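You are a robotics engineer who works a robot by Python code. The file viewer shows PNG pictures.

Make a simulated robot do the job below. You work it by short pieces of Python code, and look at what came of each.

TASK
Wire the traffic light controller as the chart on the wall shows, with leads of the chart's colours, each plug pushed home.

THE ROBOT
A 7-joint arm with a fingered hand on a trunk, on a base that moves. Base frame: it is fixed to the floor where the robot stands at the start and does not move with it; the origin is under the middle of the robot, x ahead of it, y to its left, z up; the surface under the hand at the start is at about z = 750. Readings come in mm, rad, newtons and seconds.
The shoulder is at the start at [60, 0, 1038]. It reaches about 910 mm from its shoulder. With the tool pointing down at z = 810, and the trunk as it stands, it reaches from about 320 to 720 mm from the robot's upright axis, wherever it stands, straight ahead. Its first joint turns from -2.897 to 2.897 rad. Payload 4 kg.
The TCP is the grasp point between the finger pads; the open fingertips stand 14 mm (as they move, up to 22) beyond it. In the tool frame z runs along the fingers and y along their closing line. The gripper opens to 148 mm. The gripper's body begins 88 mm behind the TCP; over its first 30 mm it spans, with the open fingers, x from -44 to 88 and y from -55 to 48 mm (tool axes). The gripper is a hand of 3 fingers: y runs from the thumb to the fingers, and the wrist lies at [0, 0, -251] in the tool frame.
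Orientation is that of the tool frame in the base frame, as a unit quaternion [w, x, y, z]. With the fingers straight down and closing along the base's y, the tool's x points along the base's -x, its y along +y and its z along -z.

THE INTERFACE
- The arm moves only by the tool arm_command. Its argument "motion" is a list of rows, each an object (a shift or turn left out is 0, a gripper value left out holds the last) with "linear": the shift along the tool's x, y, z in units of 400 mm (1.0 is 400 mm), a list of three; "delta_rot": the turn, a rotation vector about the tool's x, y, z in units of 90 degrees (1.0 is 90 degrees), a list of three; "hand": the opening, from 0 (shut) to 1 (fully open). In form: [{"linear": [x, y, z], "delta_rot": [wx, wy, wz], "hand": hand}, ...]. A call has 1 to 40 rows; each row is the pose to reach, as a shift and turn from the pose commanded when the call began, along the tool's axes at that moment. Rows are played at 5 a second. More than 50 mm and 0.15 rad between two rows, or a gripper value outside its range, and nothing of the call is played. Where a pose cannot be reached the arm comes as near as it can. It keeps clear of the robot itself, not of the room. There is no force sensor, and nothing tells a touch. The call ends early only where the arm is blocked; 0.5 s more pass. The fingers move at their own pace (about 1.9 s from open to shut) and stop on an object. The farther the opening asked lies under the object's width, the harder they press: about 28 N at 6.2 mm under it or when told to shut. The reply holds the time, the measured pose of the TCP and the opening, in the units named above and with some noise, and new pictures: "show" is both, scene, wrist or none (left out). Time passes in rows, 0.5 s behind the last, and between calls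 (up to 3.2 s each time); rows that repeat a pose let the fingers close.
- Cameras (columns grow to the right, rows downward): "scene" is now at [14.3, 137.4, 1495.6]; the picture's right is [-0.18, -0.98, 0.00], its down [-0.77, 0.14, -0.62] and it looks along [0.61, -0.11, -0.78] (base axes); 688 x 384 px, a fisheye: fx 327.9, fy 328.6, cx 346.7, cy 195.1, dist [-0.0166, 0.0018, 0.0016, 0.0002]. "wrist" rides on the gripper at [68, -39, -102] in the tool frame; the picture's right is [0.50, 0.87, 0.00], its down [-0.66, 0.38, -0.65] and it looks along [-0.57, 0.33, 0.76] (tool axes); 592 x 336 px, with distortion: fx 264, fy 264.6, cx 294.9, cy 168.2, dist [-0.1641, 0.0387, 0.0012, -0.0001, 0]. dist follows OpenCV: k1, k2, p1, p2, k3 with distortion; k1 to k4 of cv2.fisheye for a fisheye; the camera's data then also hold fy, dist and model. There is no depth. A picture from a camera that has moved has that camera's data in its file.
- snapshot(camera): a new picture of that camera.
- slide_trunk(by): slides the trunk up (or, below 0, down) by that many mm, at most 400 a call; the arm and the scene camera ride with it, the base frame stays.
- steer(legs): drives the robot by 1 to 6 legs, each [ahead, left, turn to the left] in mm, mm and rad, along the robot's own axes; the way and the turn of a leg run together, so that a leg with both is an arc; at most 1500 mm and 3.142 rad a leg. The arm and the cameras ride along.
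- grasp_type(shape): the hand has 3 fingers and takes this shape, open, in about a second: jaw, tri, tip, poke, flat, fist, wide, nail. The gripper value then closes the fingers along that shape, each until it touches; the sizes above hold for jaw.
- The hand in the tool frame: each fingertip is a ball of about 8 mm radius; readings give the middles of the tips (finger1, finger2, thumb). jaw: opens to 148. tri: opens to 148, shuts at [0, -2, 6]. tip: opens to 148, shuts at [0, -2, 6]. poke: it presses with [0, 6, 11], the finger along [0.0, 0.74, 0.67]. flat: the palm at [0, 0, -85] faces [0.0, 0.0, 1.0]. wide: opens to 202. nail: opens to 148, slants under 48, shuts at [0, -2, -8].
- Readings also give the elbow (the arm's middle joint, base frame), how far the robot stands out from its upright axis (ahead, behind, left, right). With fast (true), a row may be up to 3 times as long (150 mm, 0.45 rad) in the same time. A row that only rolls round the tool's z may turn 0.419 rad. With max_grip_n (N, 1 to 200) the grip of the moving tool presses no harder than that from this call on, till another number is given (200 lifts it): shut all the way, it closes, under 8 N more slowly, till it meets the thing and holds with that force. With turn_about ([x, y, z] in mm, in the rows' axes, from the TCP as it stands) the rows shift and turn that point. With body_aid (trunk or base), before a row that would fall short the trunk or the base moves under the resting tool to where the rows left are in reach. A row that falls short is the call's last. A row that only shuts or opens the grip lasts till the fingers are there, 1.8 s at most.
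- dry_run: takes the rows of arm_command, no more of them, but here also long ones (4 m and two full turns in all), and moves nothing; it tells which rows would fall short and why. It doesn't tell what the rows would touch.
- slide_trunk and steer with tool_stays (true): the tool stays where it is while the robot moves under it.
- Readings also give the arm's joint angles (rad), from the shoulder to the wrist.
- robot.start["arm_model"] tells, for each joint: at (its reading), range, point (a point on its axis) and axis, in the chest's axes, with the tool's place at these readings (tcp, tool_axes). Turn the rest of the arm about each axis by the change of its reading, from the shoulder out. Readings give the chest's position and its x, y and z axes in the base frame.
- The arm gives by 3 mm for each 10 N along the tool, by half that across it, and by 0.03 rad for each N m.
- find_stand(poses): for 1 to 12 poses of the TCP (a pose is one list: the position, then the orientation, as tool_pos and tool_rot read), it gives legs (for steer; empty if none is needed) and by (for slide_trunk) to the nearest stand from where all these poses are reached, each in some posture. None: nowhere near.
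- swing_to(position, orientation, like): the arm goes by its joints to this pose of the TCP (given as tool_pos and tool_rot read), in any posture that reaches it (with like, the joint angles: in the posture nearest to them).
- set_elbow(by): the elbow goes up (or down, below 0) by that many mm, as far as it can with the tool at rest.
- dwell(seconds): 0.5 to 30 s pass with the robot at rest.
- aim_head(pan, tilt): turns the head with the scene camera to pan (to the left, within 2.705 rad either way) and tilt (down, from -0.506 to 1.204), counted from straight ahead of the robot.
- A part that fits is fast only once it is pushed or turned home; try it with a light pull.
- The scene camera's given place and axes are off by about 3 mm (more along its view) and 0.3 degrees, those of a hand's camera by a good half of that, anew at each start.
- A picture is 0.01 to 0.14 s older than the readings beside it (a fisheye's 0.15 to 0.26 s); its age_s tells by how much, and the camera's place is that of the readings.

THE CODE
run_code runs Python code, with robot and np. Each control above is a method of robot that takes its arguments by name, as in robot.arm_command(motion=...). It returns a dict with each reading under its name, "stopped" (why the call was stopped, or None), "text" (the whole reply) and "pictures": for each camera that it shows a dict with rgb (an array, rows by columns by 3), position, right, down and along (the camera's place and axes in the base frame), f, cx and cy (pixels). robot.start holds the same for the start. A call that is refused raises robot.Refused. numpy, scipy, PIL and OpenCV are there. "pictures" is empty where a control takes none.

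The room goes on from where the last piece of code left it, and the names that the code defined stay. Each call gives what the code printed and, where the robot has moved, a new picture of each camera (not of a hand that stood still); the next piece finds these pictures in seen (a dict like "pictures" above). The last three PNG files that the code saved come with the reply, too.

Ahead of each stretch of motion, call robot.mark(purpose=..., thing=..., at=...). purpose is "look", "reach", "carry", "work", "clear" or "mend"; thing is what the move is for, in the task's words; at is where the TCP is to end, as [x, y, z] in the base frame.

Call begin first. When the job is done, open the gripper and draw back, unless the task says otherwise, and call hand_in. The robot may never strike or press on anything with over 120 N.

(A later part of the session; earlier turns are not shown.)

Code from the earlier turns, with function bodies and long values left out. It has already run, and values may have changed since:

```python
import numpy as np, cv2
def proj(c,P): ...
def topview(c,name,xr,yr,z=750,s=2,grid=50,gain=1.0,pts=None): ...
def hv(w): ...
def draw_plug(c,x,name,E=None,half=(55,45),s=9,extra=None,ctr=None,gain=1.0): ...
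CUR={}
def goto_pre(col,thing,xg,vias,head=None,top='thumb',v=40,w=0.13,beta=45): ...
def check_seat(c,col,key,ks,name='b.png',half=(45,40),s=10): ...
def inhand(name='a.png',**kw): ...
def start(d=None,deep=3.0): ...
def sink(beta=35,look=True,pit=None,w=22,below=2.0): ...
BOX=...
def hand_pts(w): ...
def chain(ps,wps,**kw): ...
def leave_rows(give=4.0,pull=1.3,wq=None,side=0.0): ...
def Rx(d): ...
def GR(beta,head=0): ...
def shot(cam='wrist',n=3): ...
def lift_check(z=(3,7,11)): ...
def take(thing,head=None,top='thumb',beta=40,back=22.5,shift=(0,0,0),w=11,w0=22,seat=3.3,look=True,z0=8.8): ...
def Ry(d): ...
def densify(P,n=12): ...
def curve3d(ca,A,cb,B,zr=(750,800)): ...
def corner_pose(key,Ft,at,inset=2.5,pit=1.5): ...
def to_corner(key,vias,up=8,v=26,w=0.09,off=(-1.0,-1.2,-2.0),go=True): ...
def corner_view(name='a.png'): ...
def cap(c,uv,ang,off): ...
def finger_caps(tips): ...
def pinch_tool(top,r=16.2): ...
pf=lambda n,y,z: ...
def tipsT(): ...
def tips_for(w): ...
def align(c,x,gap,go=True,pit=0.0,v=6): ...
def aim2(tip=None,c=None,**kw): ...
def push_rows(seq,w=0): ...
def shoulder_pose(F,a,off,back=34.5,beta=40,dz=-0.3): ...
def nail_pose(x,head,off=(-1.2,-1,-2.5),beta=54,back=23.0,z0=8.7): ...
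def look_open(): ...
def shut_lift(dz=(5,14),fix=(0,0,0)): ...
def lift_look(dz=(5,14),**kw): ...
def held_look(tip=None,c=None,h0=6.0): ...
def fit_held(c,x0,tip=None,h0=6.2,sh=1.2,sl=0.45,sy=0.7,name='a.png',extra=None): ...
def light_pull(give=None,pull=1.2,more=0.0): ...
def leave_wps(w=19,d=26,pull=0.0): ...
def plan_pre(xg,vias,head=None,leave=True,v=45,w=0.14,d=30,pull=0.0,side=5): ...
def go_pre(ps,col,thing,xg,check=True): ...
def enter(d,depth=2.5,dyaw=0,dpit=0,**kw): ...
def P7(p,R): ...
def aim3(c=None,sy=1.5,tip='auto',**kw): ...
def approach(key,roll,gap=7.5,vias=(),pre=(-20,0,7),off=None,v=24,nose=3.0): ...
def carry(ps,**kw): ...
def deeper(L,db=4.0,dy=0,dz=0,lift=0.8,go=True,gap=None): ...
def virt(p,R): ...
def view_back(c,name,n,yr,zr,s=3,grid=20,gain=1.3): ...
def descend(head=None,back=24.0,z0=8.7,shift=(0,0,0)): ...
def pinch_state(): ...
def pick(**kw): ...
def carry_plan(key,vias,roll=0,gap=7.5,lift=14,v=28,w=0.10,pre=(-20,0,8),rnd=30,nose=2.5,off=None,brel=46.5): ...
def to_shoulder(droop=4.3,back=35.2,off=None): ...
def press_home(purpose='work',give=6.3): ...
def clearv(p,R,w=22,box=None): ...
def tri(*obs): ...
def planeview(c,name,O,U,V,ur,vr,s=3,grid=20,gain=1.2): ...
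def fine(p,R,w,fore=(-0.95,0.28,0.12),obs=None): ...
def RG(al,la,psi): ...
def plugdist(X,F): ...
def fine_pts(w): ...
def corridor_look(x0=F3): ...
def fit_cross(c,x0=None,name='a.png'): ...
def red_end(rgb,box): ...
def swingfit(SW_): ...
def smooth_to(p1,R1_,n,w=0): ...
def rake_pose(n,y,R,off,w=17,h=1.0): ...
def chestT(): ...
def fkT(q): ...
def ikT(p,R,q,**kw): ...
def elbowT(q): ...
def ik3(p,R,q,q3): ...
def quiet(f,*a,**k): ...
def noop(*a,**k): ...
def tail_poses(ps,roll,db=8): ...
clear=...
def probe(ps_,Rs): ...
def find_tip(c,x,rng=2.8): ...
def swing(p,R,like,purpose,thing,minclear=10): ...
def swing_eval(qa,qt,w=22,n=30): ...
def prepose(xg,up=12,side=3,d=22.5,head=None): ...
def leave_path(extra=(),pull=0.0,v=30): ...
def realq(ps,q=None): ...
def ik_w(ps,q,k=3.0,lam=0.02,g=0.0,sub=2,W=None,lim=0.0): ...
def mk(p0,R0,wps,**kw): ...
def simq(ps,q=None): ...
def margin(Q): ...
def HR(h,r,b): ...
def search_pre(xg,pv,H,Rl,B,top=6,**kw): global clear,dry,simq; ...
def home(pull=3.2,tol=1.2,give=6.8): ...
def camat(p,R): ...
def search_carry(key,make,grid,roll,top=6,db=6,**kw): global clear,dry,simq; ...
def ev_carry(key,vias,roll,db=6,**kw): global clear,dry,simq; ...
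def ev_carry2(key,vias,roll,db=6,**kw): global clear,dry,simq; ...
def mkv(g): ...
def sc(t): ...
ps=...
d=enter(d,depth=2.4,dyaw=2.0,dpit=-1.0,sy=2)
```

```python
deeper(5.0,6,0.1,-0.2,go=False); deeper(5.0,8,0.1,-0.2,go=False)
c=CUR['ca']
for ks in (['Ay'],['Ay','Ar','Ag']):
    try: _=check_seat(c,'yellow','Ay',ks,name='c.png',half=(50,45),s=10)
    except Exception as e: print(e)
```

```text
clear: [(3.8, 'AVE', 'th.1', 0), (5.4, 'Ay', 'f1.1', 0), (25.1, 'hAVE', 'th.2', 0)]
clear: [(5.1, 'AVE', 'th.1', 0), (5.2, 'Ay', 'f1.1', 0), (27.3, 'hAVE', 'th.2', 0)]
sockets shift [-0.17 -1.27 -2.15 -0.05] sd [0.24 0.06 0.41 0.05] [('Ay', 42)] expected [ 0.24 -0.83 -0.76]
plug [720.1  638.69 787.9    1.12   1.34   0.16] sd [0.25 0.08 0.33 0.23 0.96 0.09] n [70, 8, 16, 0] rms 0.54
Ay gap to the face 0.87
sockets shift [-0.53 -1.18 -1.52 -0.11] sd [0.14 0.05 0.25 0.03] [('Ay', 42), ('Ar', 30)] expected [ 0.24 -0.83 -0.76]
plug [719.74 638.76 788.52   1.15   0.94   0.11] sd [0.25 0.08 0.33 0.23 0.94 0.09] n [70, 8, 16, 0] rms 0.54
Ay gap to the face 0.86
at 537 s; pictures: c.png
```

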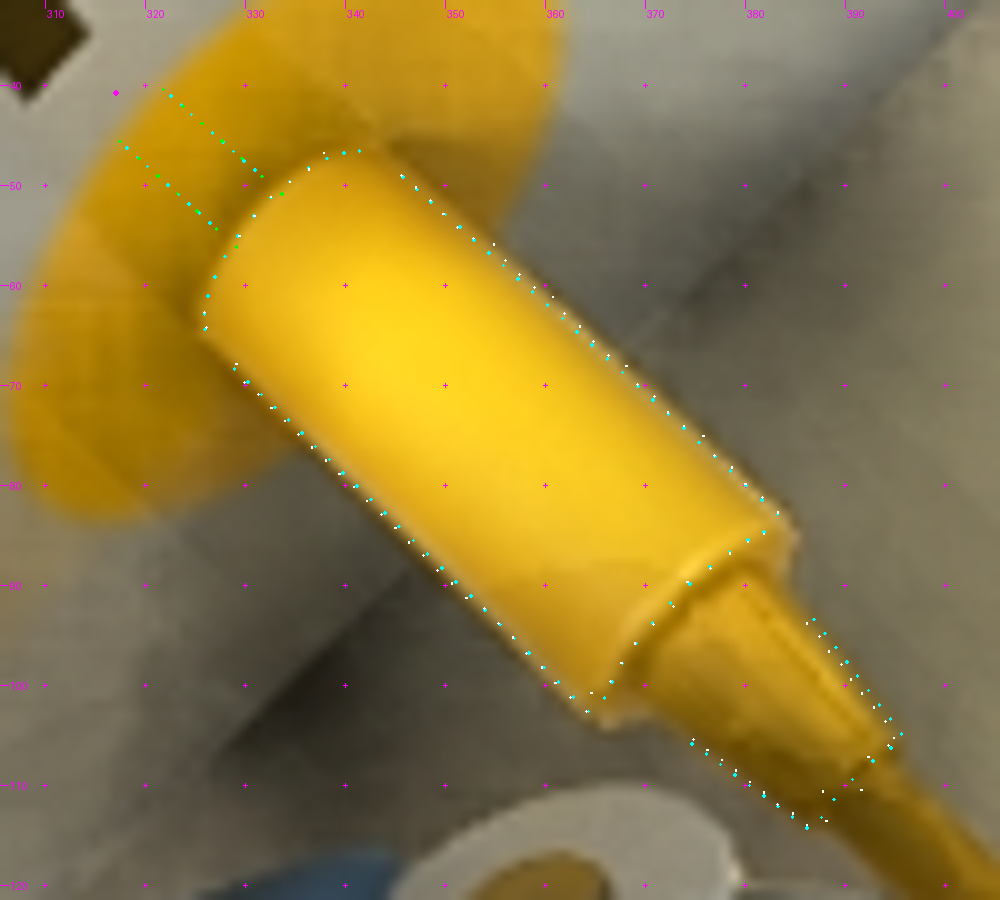

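```python
x=deeper(5.5,7,0.1,-0.2); print(CUR['S'][0]-x[0])
```

```text
clear: [(4.0, 'AVE', 'th.1', 0), (5.1, 'Ay', 'f1.1', 0), (25.7, 'hAVE', 'th.2', 0)]
t=538.4 rows=3 p=[703.96 685.49 791.6 ] err=[-0.9  -0.16 -1.38] rot=[-0.19  0.01 -0.04] w=8.7 tips=[[10.5, 6.7, -9.0], [-11.7, 5.9, -8.7], [-0.3, -8.0, -11.0]] q=[-0.632, 1.41, 0.22, 1.082, -1.782, 0.86, -1.26]
cam pose - cmd [-0.59  1.67 -1.25] [-0.12 -0.03  0.02]
sockets shift [-0.3   1.88  0.14 -0.09] sd [0.15 0.06 0.25 0.04] [('Ar', 27), ('Ag', 22)] expected [0.16 0.91 0.06]
plug [714.65 686.82 790.03  -0.06   2.58   0.07] sd [0.47 0.22 0.56 0.56 1.7  0.13] n [35, 6, 13, 7] rms 0.53
pin depth 7.85 yaw -0.1 pitch 2.6
  tip behind front 20.9 offset [-0.28 -9.92  6.02] dist 11.6
  tip behind front 21.4 offset [ 0.04 11.3  -0.53] dist 11.3
  tip behind front 13.9 offset [-0.65  4.7  14.57] dist 15.3
6.141702751127696
at 538 s; pictures: scene, wrist, a.png
```

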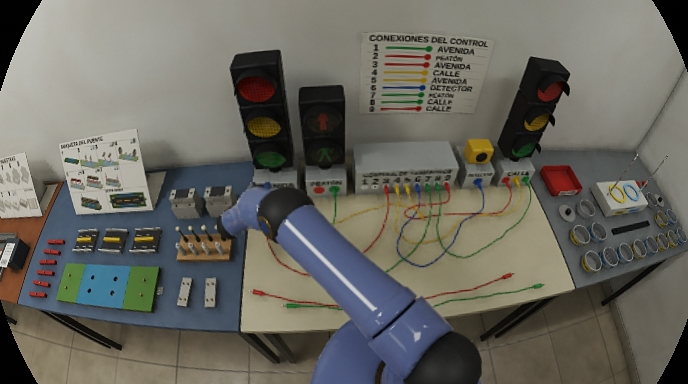

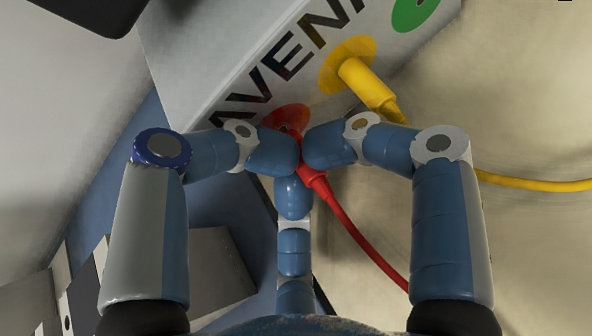

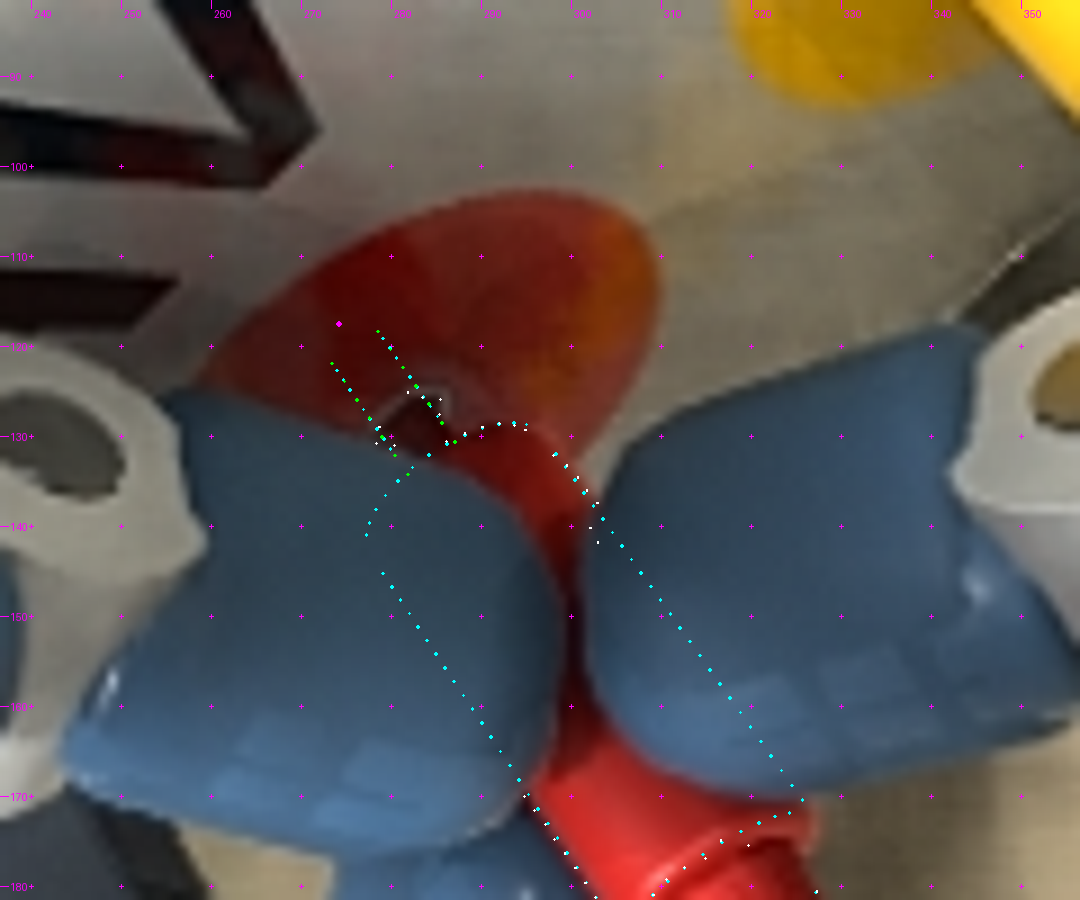

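```python
home()
```

```text
clear: [(1.5, 'AVE', 'th.1', 0), (5.3, 'Ay', 'f1.1', 0), (24.2, 'hAVE', 'th.1', 0)]
t=539.5 rows=3 p=[689.89 685.23 788.  ] err=[-1.28  0.18 -0.68] rot=[-0.09 -0.05  0.15] w=16.5 tips=[[14.5, 7.5, -9.0], [-15.5, 8.4, -8.3], [0.2, -14.5, -10.0]] q=[-0.63, 1.41, 0.257, 1.066, -1.696, 0.895, -1.316]
cam pose - cmd [ 0.19  0.85 -1.51] [0.14 0.04 0.25]
sockets shift [-0.22  0.63 -1.34 -0.01] sd [0.36 0.13 0.46 0.05] [('Ar', 29)] expected [ 0.74  0.33 -0.41]
plug [714.12 685.25 788.35   0.46   3.51   0.14] sd [0.51 0.2  0.58 0.51 1.44 0.12] n [40, 13, 13, 8] rms 0.49
pin depth 7.24 yaw 0.5 pitch 3.5
  tip behind front 34.3 offset [ -0.23 -12.92   5.41] dist 14.0
  tip behind front 34.8 offset [ 0.17 15.29 -4.84] dist 16.0
  tip behind front 20.1 offset [-1.08  6.   16.8 ] dist 17.9
shoulder ok True 34.4 [-0.    0.56 -0.03]
back 34.4 off [-0.    0.56 -0.03] gap 6.7 push [14.29  0.07  0.64]
t=541.4 rows=6 p=[699.51 686.3  790.4 ] err=[-5.53  1.9   1.53] rot=[-0.09  0.13  0.05] w=8.7 tips=[[10.9, 8.1, -7.8], [-9.7, 7.0, -8.1], [0.0, -10.0, -9.9]] q=[-0.623, 1.426, 0.26, 1.019, -1.676, 0.887, -1.363]
cam pose - cmd [-6.78  1.85  0.24] [-0.07  0.18  0.23]
sockets shift [-1.27  0.24 -1.26 -0.01] sd [0.35 0.13 0.51 0.06] [('Ar', 27)] expected [-0.62 -0.02 -0.65]
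plug [723.9  684.93 788.11   1.07 -10.89   0.11] sd [0.53 0.21 0.62 0.46 1.23 0.14] n [39, 9, 5, 2] rms 0.78
pin depth 18.16 yaw 1.1 pitch -10.9
  tip behind front 36.9 offset [-0.55 -8.77 -3.69] dist 9.5
  tip behind front 35.1 offset [-1.89 11.11 -8.76] dist 14.3
  tip behind front 28.9 offset [1.59 6.21 8.88] dist 11.0
give -6.2
t=542.3 rows=2 p=[696.77 684.77 790.5 ] err=[0.38 0.06 0.69] rot=[ 0.1  -0.15 -0.03] w=6.8 tips=[[10.2, 7.0, -6.4], [-10.1, 5.8, -7.9], [0.1, -11.8, -8.5]] q=[-0.616, 1.415, 0.279, 1.044, -1.703, 0.904, -1.342]
cam pose - cmd [ 1.17  1.26 -0.13] [-0.06 -0.1   0.17]
sockets shift [-0.45  0.43 -1.08 -0.01] sd [0.36 0.13 0.52 0.06] [('Ar', 28)] expected [ 0.39  0.6  -0.41]
plug [725.25 684.99 788.49   0.39  -7.22   0.12] sd [0.53 0.22 0.6  0.55 1.47 0.15] n [41, 8, 5, 3] rms 0.84
pin depth 18.65 yaw 0.4 pitch -7.2
  tip behind front 37.2 offset [-0.13 -8.88 -1.54] dist 9.0
  tip behind front 37.0 offset [-0.83 11.   -6.01] dist 12.6
  tip behind front 28.3 offset [ 1.41  5.57 11.45] dist 12.8
at 542 s; pictures: scene, wrist, b.png, a.png
```

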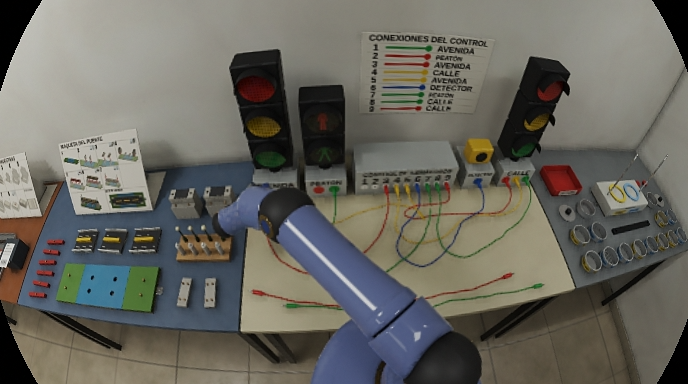

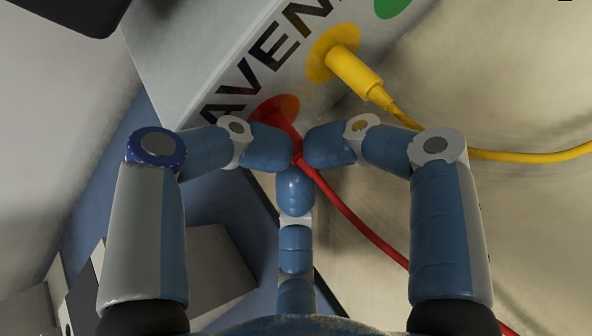

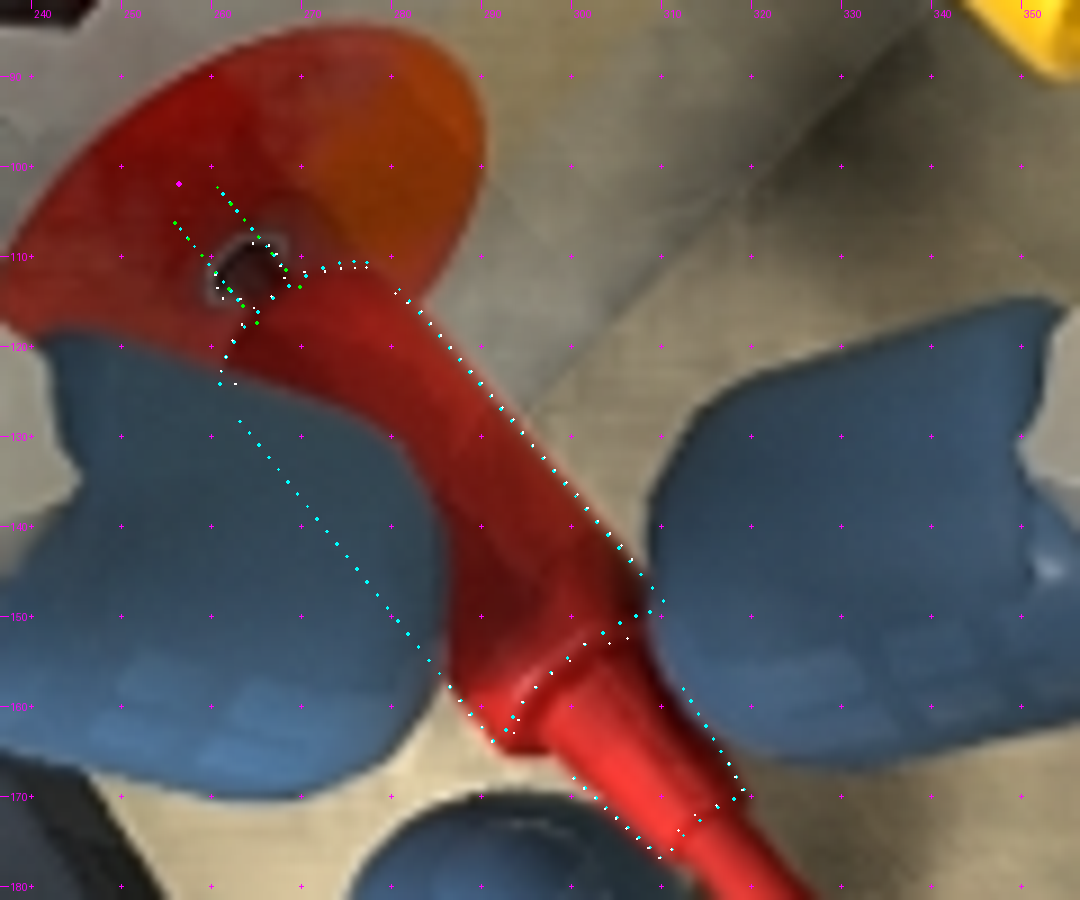

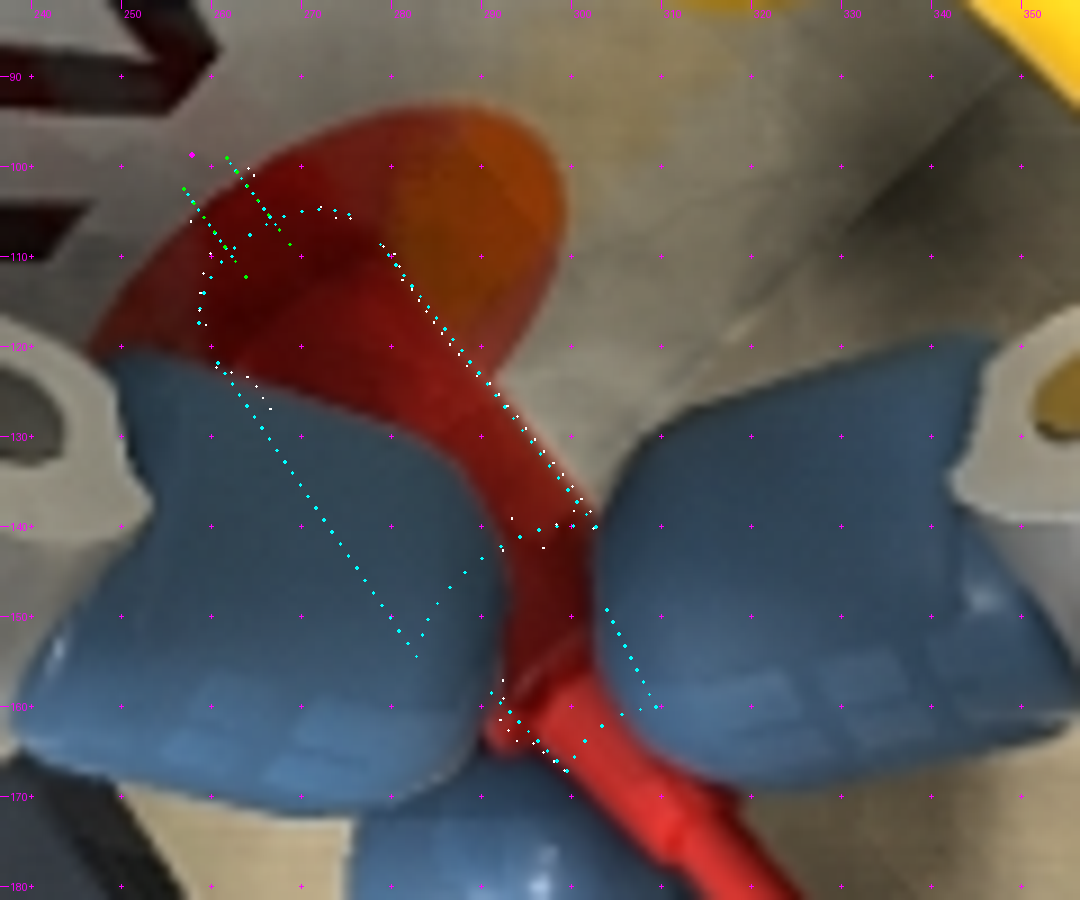

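```python
c=CUR['cs']; S=CUR['S']
_=check_seat(c,'red','Ar',['Ar'],name='c.png',half=(45,45),s=11)
draw_plug(c,np.r_[S,0,1.5,0],'b.png',None,half=(45,45),s=11,gain=1.8,ctr=proj(c,S-[15,0,0])[0]);
```

```text
sockets shift [-0.45  0.43 -1.08 -0.01] sd [0.36 0.13 0.52 0.06] [('Ar', 28)] expected [ 0.39  0.6  -0.41]
plug [720.13 685.21 788.94   0.02   0.44  -0.01] sd [0.34 0.18 0.33 0.55 1.05 0.16] n [31, 7, 9, 0] rms 0.55
Ar gap to the face 0.51
at 542 s; pictures: c.png, b.png
```

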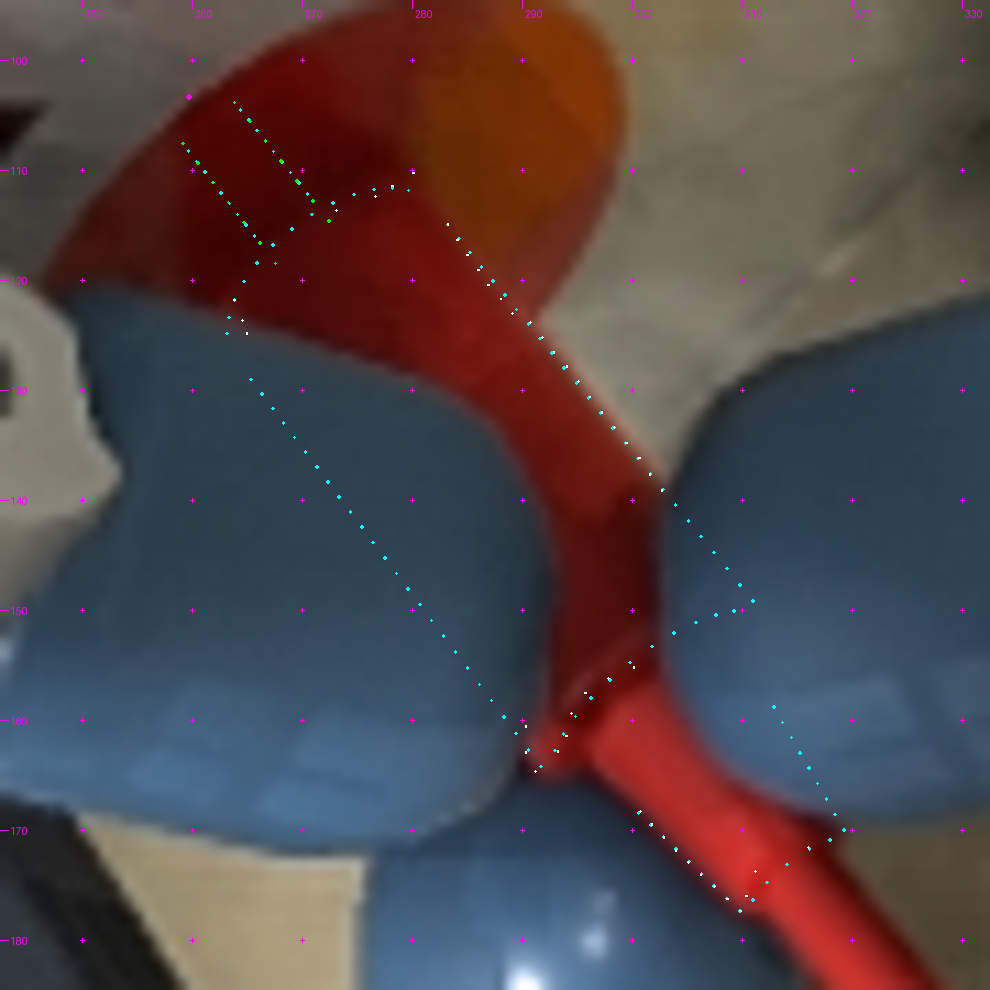

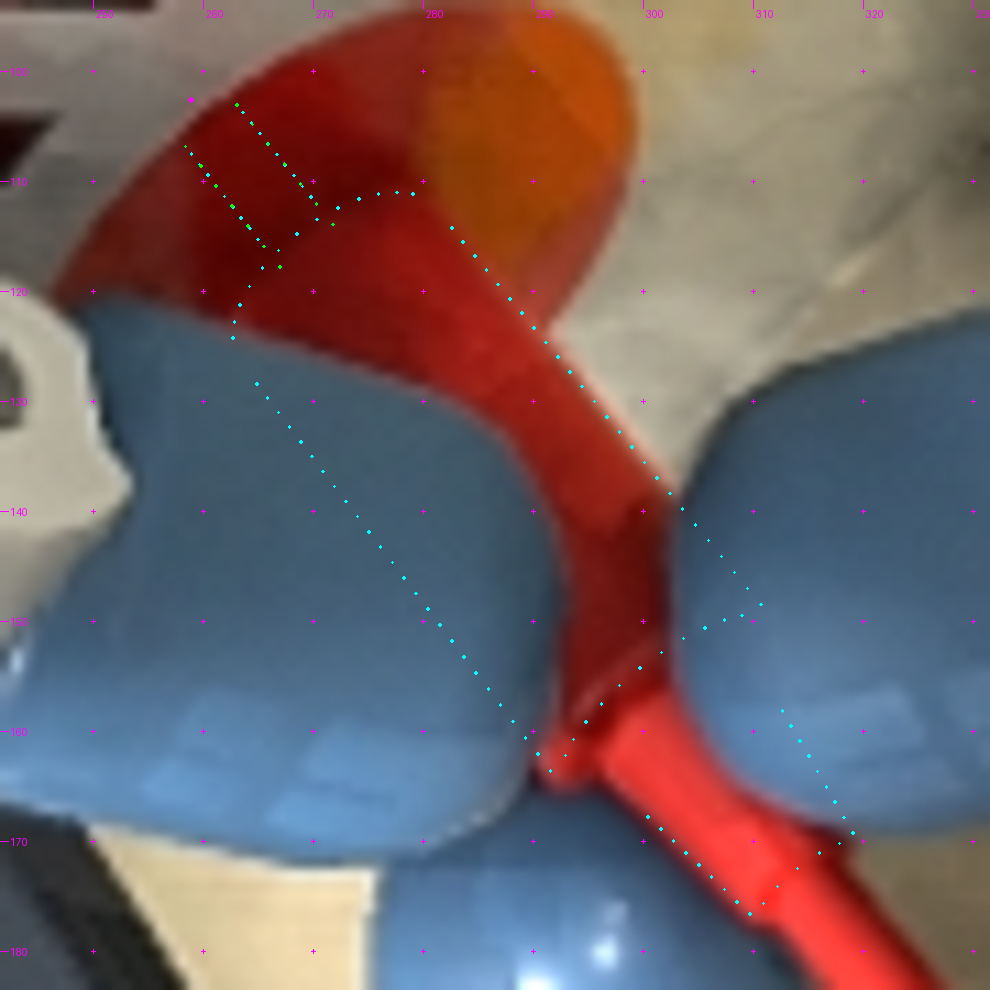

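```python
cs=shot('scene'); topview(cs,'t.png',(270,760),(-320,780),z=754,s=1.4); topview(cs,'u.png',(280,460),(-220,40),z=756,s=4.5)
```

```text
at 542 s; pictures: t.png, u.png
```

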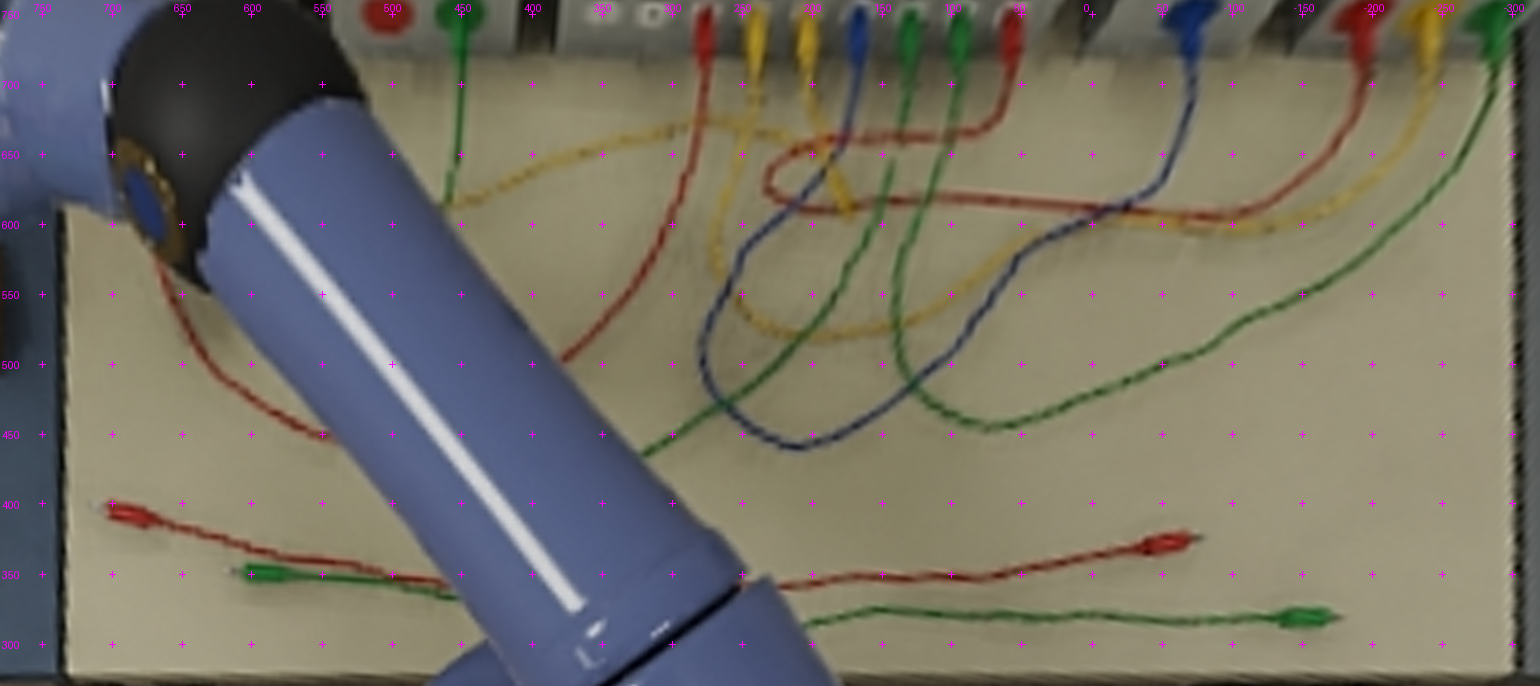

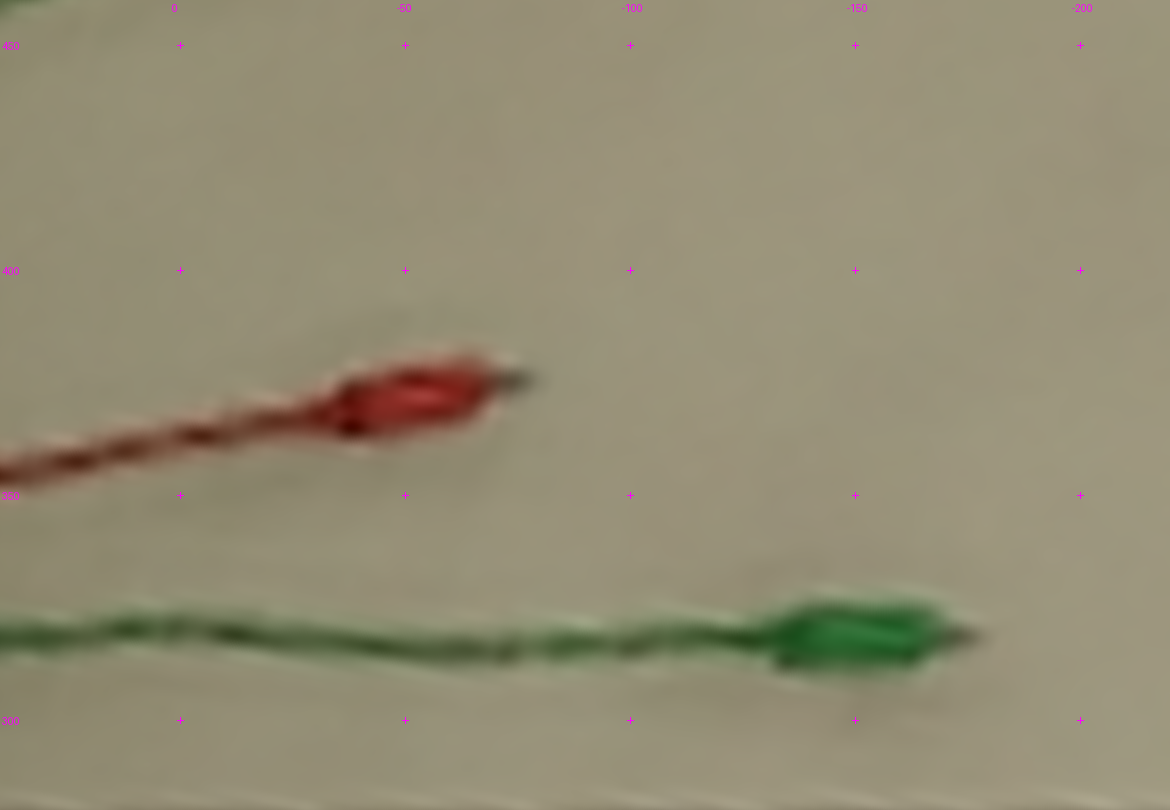

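```python
xg=np.array([374.5,-68.,756.1,-80.,0.])
res=search_pre(xg,[((590,590,880),(-8,-10,50)),((540,250,885),None)],[-55,-40,-25],[-20,0,15],[50,60],leave=True,pull=0.8)
```

```text
(np.float64(0.239), (-55, -20, 60), 26, 0.34, np.float64(0.23), [0.76, 1.03, -0.03, 2.08, -2.51, 0.59, 0.02])
(np.float64(0.226), (-55, -20, 50), 26, 0.32, np.float64(0.2), [0.73, 1.04, -0.06, 2.08, -2.53, 0.58, 0.05])
(np.float64(0.209), (-40, -20, 60), 26, 0.3, np.float64(0.2), [0.78, 1.03, -0.0, 2.08, -2.5, 0.61, -0.02])
(np.float64(0.184), (-55, 0, 60), 26, 0.27, np.float64(0.2), [0.77, 1.03, -0.02, 2.08, -2.51, 0.6, 0.0])
(np.float64(0.179), (-40, -20, 50), 26, 0.27, np.float64(0.2), [0.75, 1.03, -0.04, 2.08, -2.52, 0.59, 0.02])
(np.float64(0.162), (-25, -20, 60), 26, 0.25, np.float64(0.2), [0.81, 1.03, 0.03, 2.08, -2.48, 0.62, -0.06])
at 542 s; pictures: none, as the robot has not moved
```

```python
CUR['ks']=['Ar']
ps=plan_pre(xg,[((590,590,880),HR(-8,-10,50),0),((540,250,885),HR(-55,-20,60),0)],leave=True,pull=0.8)
_=go_pre(ps,'red','red lead for socket 2 / PEATON red',xg)
```

```text
clear: [(29.0, 'table', 'f1.1', 20), (40.0, 'AVE', 'th.0', 0), (40.1, 'Ay', 'f1.0', 0), (42.6, 'hAVE', 'th.1', 0)]
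26 rows; every row is in reach
fingertips at the last pose, as now bent (base frame): [[320.0, -157.0, 789.0], [340.0, -160.0, 790.0], [328.0, -172.0, 801.0]]
q range [-0.62  0.76 -0.07  1.05 -2.5   0.53 -1.34  0.  ] [ 0.75  1.41  0.37  2.23 -1.16  0.92  0.01  0.  ]
t=543.8 rows=5 p=[682.67 688.66 808.4 ] err=[-1.36  0.55 -0.64] rot=[-0.21  0.18 -0.07] w=21.2 tips=[[15.7, 9.8, -8.1], [-16.2, 10.5, -7.9], [-0.2, -19.0, -7.7]] q=[-0.623, 1.349, 0.284, 1.129, -1.686, 0.923, -1.323]
cam pose - cmd [-1.22  0.35 -0.93] [-0.13  0.28  0.01]
sockets shift [-0.5   0.38 -0.46 -0.  ] sd [0.32 0.12 0.46 0.05] [('Ar', 34)] expected [ 0.07 -0.1  -0.15]
plug [720.2  685.29 789.71  -0.06   2.56   0.11] sd [0.32 0.12 0.34 0.36 0.97 0.08] n [61, 12, 13, 0] rms 0.47
Ar gap to the face 0.39
t=548.6 rows=21 p=[365.5  -45.34 785.8 ] err=[-1.24 -0.37 -1.01] rot=[-0.17  0.07 -0.29] w=22.2 tips=[[17.1, 10.2, -7.8], [-16.2, 10.5, -7.9], [-0.2, -19.0, -7.7]] q=[0.756, 0.949, -0.021, 2.175, -2.492, 0.609, 0.005]
cam pose - cmd [ 0.62 -0.26 -0.91] [-0.17 -0.04 -0.2 ]
plug [375.41 -63.62 756.15 -80.25   0.04  -0.04] sd [0.24 0.17 0.39 0.45 0.69 0.1 ] n [48, 13, 2, 18] rms 0.26
at 549 s; pictures: scene, wrist, b.png, a.png
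```

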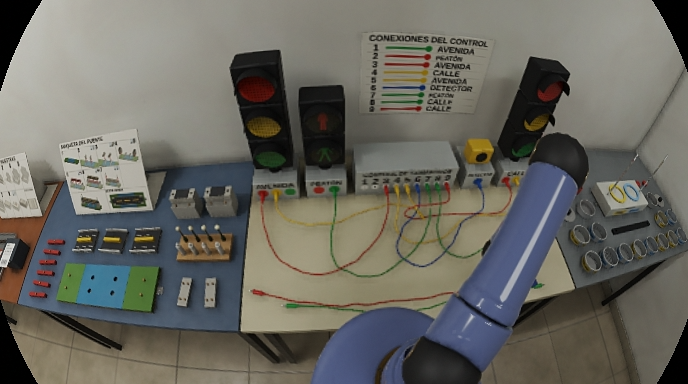

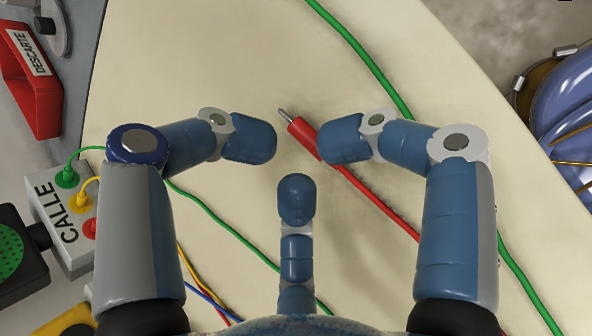

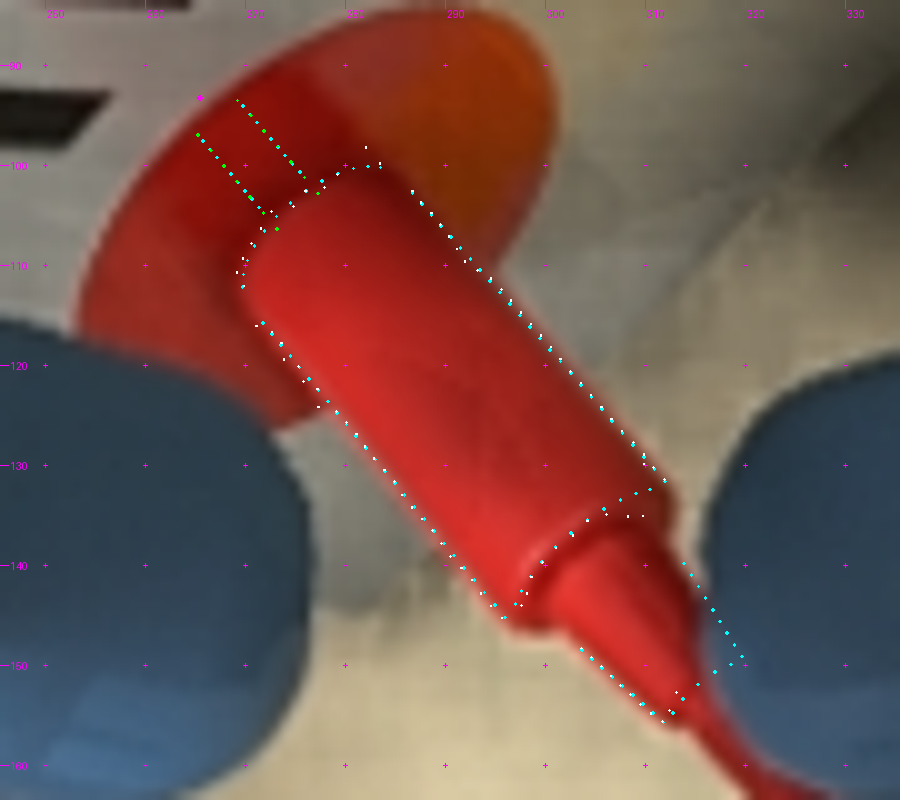

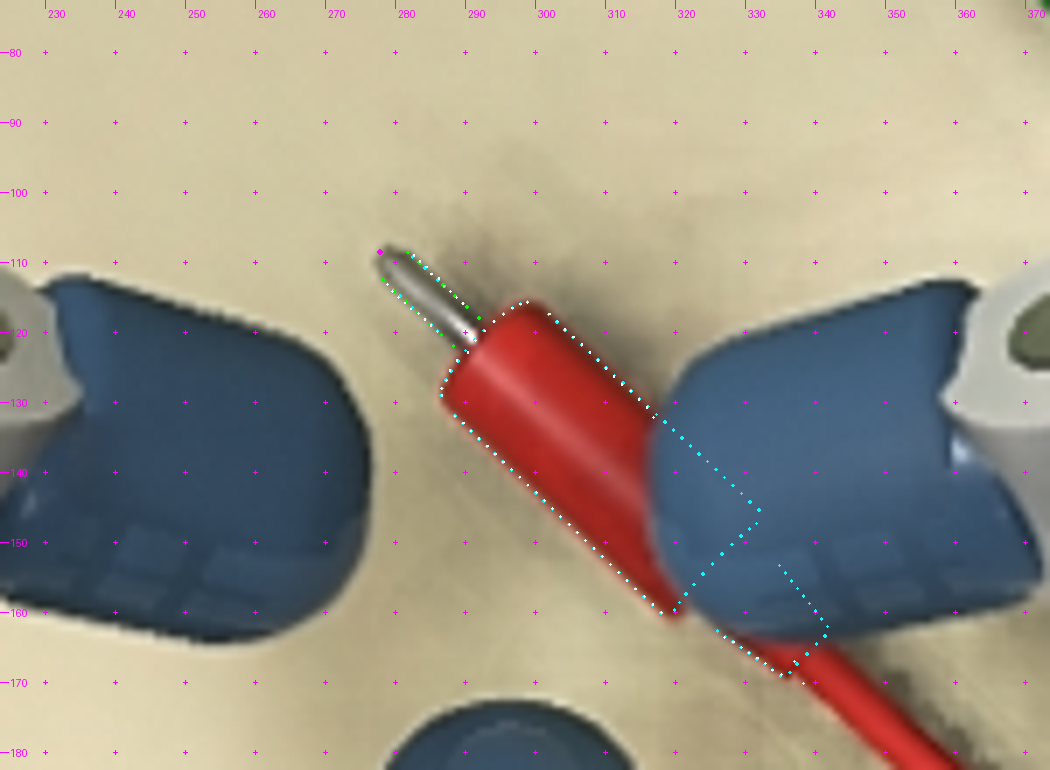

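```python
_=pick()
```

```text
clear: [(260.8, 'det', 'f2.2', 0), (263.7, 's9', 'f2.2', 0)]
t=549.7 rows=5 p=[372.53 -50.86 757.9 ] err=[-0.4   1.64 -0.16] rot=[-0.17  0.07 -0.04] w=22.3 tips=[[17.0, 10.5, -8.7], [-16.1, 8.3, -9.0], [-0.2, -19.0, -7.7]] q=[0.757, 1.04, -0.016, 2.098, -2.494, 0.62, 0.009]
cam pose - cmd [-0.03  1.71  0.31] [-0.08  0.04  0.03]
plug [373.33 -63.69 756.05 -80.84   0.41  -0.2 ] sd [0.31 0.14 0.48 0.44 0.67 0.1 ] n [60, 10, 13, 11] rms 0.45
  tip behind front 26.2 offset [-15.32  -2.45   3.37] dist 15.9
  tip behind front 25.0 offset [17.37  2.84  4.86] dist 18.3
  tip behind front 1.8 offset [ 1.92  0.45 19.74] dist 19.8
pinch: back 25.6 left 1.0 height 9.9
nominal pinch 25.0 1.5 9.3
t=550.4 rows=1 p=[371.44 -52.54 756.8 ] err=[-0.56  0.84 -0.06] rot=[-0.17  0.07 -0.04] w=11.7 tips=[[12.8, 5.6, -7.8], [-12.8, 6.4, -7.1], [0.3, -13.1, -8.1]] q=[0.764, 1.042, -0.014, 2.094, -2.503, 0.618, 0.01]
cam pose - cmd [ 0.05  1.14 -0.09] [0.07 0.01 0.11]
plug [373.78 -64.58 755.84 -83.16   4.19  -0.08] sd [0.42 0.16 0.64 1.09 1.74 0.12] n [43, 4, 12, 11] rms 0.43
  tip behind front 20.5 offset [-13.45  -1.21   5.45] dist 14.6
  tip behind front 22.2 offset [11.92  1.77  4.54] dist 12.9
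  tip behind front 5.5 offset [-0.37  1.1  15.57] dist 15.6
t=551.3 rows=2 p=[370.37 -54.85 770.6 ] err=[-1.64 -1.47 -1.46] rot=[-0.18  0.11  0.06] w=10.2 tips=[[12.2, 4.5, -7.3], [-12.3, 5.8, -8.2], [0.1, -10.5, -9.3]] q=[0.763, 0.998, -0.021, 2.122, -2.496, 0.606, 0.0]
cam pose - cmd [-0.77  1.23 -0.99] [-0.1   0.05  0.15]
plug [373.66 -64.38 769.22 -80.35  -1.38   0.  ] sd [0.35 0.15 0.55 0.57 0.93 0.11] n [38, 5, 13, 13] rms 0.47
held: back 21.3 lat 0.4 up -4.6 yaw -0.3 pitch -1.5 tip in tool [ -0.23 -20.1   17.36]
at 551 s; pictures: scene, wrist, b.png, a.png
```

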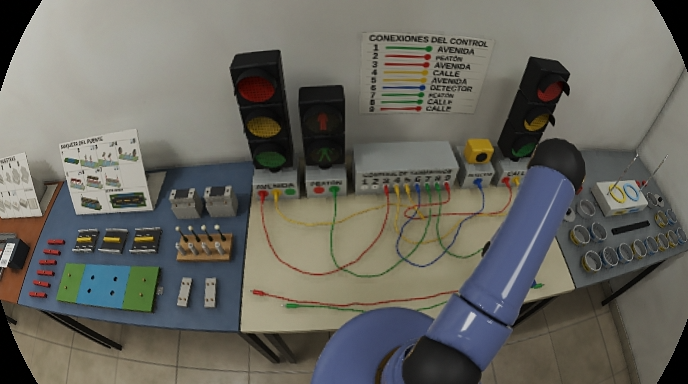

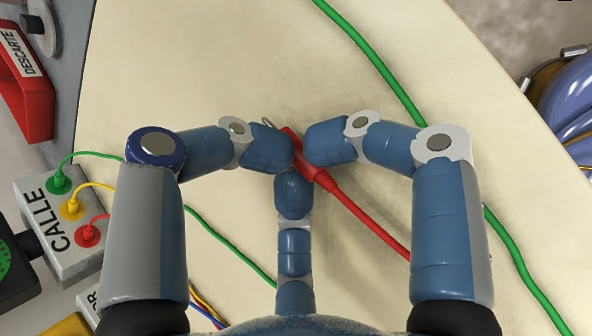

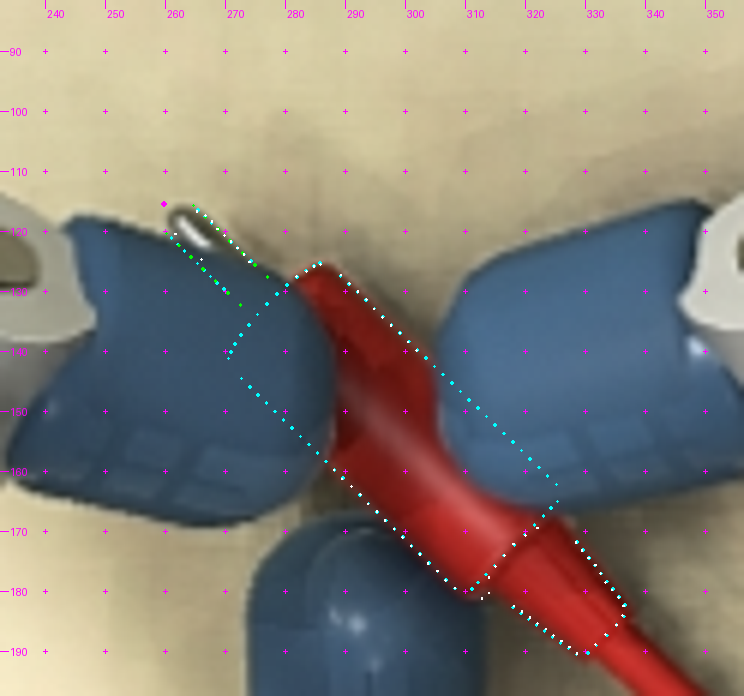

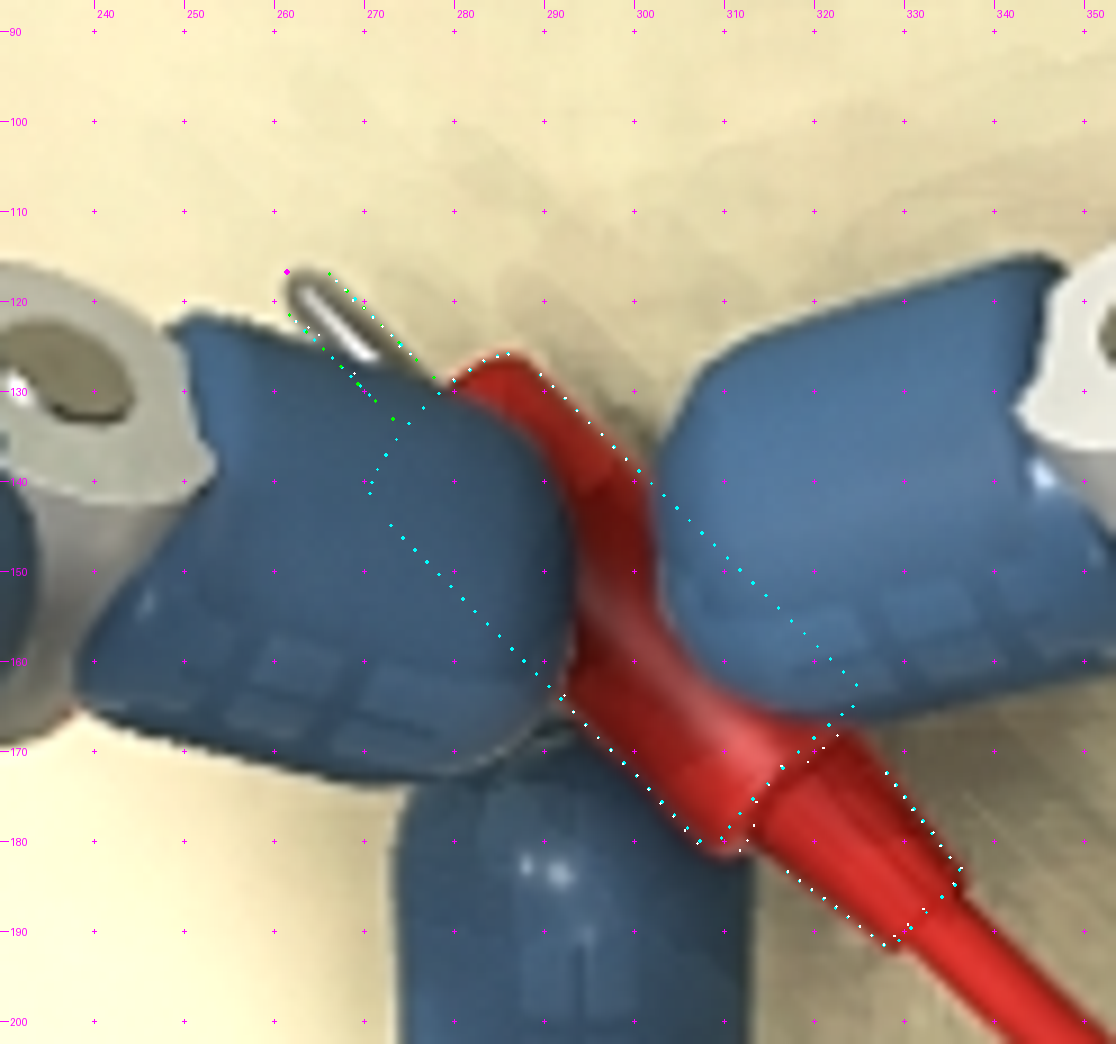

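```python
CUR['ks']=['s2','s1']
mk_=lambda h1,r1,h2,r2,b:[((480,-62,835),h1,r1,54),((590,50,880),h2,r2,b),((625,215,872),h2*0.4,-24,48)]
res=search_carry('s2',mk_,[(-70,-60),(-15,0,10),(-50,-35),(-25,-10),(50,58)],-27,v=25,brel=45.5)
```

```text
(0.406, (-70, 0, -35, -10, 50), 27, 0.36, 0.24, 0.06, [-0.2, 1.13, -0.06, 1.83, -2.49, 0.74, -0.69])
(0.403, (-60, 0, -35, -10, 50), 27, 0.27, 0.24, 0.07, [-0.23, 1.13, -0.1, 1.83, -2.5, 0.72, -0.65])
(0.396, (-70, 0, -35, -25, 50), 28, 0.35, 0.24, 0.08, [-0.24, 1.13, -0.12, 1.83, -2.5, 0.71, -0.64])
(0.396, (-70, 0, -35, -10, 58), 27, 0.35, 0.24, 0.08, [-0.25, 1.13, -0.13, 1.83, -2.5, 0.71, -0.63])
(0.394, (-70, 0, -50, -10, 50), 27, 0.35, 0.24, 0.09, [-0.27, 1.14, -0.15, 1.83, -2.51, 0.69, -0.6])
(0.391, (-60, 0, -35, -10, 58), 27, 0.28, 0.23, 0.09, [-0.33, 1.15, -0.22, 1.83, -2.52, 0.66, -0.53])
at 551 s; pictures: none, as the robot has not moved
```

```python
ps=carry_plan('s2',mk_(-62,0,-35,-10,57),roll=-27,v=25,brel=45.5)
```

```text
pI [687.85 320.83 792.65]
clear: [(14.4, 's3', 'f1.0', 26), (16.1, 'CTL', 'th.1', 26), (18.5, 'table', 'f2.1', 26), (39.0, 's4', 'f1.1', 26)]
27 rows; every row is in reach
fingertips at the last pose, as now bent (base frame): [[744.0, 59.0, 800.0], [750.0, 79.0, 788.0], [758.0, 71.0, 805.0]]
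q range [-0.3   0.8  -0.32  1.83 -2.53  0.13 -0.56  0.  ] [ 0.76  1.14 -0.02  2.13 -2.42  0.7  -0.01  0.  ] end [-0.3   1.14 -0.19  1.83 -2.51  0.68 -0.56  0.  ]
at 551 s; pictures: scene, wrist
```

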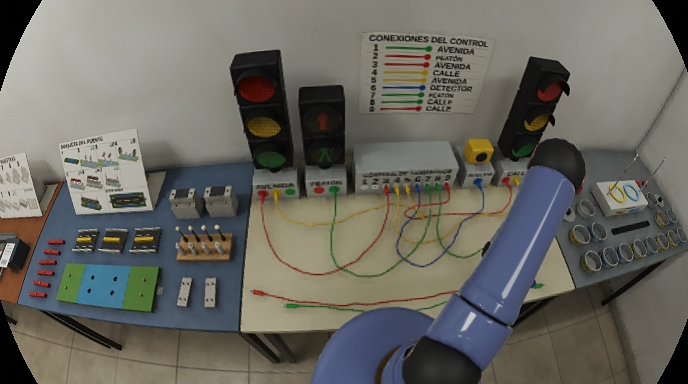

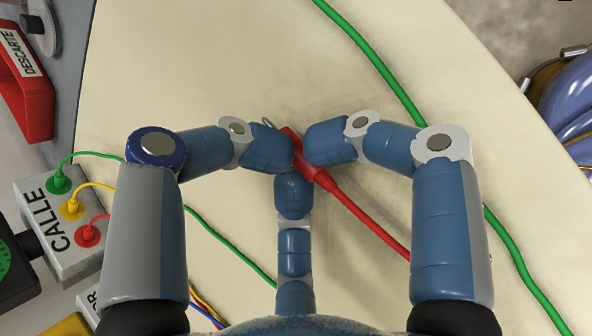

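```python
ps=carry_plan('s2',mk_(-70,0,-35,-10,56),roll=-27,v=25,brel=45.5)
d=carry(ps)
```

```text
pI [687.85 320.83 792.65]
clear: [(14.4, 's3', 'f1.0', 26), (16.1, 'CTL', 'th.1', 26), (18.5, 'table', 'f2.1', 26), (39.0, 's4', 'f1.1', 26)]
27 rows; every row is in reach
fingertips at the last pose, as now bent (base frame): [[744.0, 59.0, 800.0], [750.0, 79.0, 788.0], [758.0, 71.0, 805.0]]
q range [-0.24  0.79 -0.27  1.83 -2.51  0.17 -0.65  0.  ] [ 0.76  1.13 -0.02  2.13 -2.29  0.74 -0.01  0.  ] end [-0.24  1.13 -0.11  1.83 -2.5   0.71 -0.64  0.  ]
t=557.2 rows=27 p=[687.03 318.89 792.7 ] err=[-0.82 -1.94  0.05] rot=[ 0.17 -0.04 -0.22] w=9.4 tips=[[12.6, 5.8, -7.8], [-11.8, 6.4, -9.0], [0.5, -10.0, -9.0]] q=[-0.223, 1.131, -0.098, 1.833, -2.498, 0.721, -0.651]
cam pose - cmd [-0.21 -1.55 -1.23] [ 0.13 -0.02 -0.2 ]
plug [700.   319.73 790.36   2.68   2.54   0.  ] sd [0.26 0.09 0.6  0.2  1.24 0.11] n [38, 5, 13, 11] rms 0.52
held: back 22.5 lat 0.6 up -3.4 yaw 1.4 pitch -7.4 tip in tool [ -1.26 -18.06  19.15]
tip edge at -0.55 strength 104 others []
sockets shift [-0.47 -0.61 -1.21 -0.01] sd [0.37 0.09 0.54 0.05] [('s2', 39)] expected [ 0.3   0.2  -0.64]
plug [699.96 319.79 789.76   2.84   1.08   0.05] sd [0.26 0.09 0.53 0.16 0.74 0.11] n [38, 5, 13, 11] rms 0.57
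held: back 22.5 lat 0.6 up -3.4 yaw 2.2 pitch -8.6 tip in tool [ -1.79 -17.45  19.68]
hole - pin tip [ 7.03 -1.27 -1.13] plug yaw,pitch [2.84 1.08]
at 557 s; pictures: scene, wrist, a.png
```

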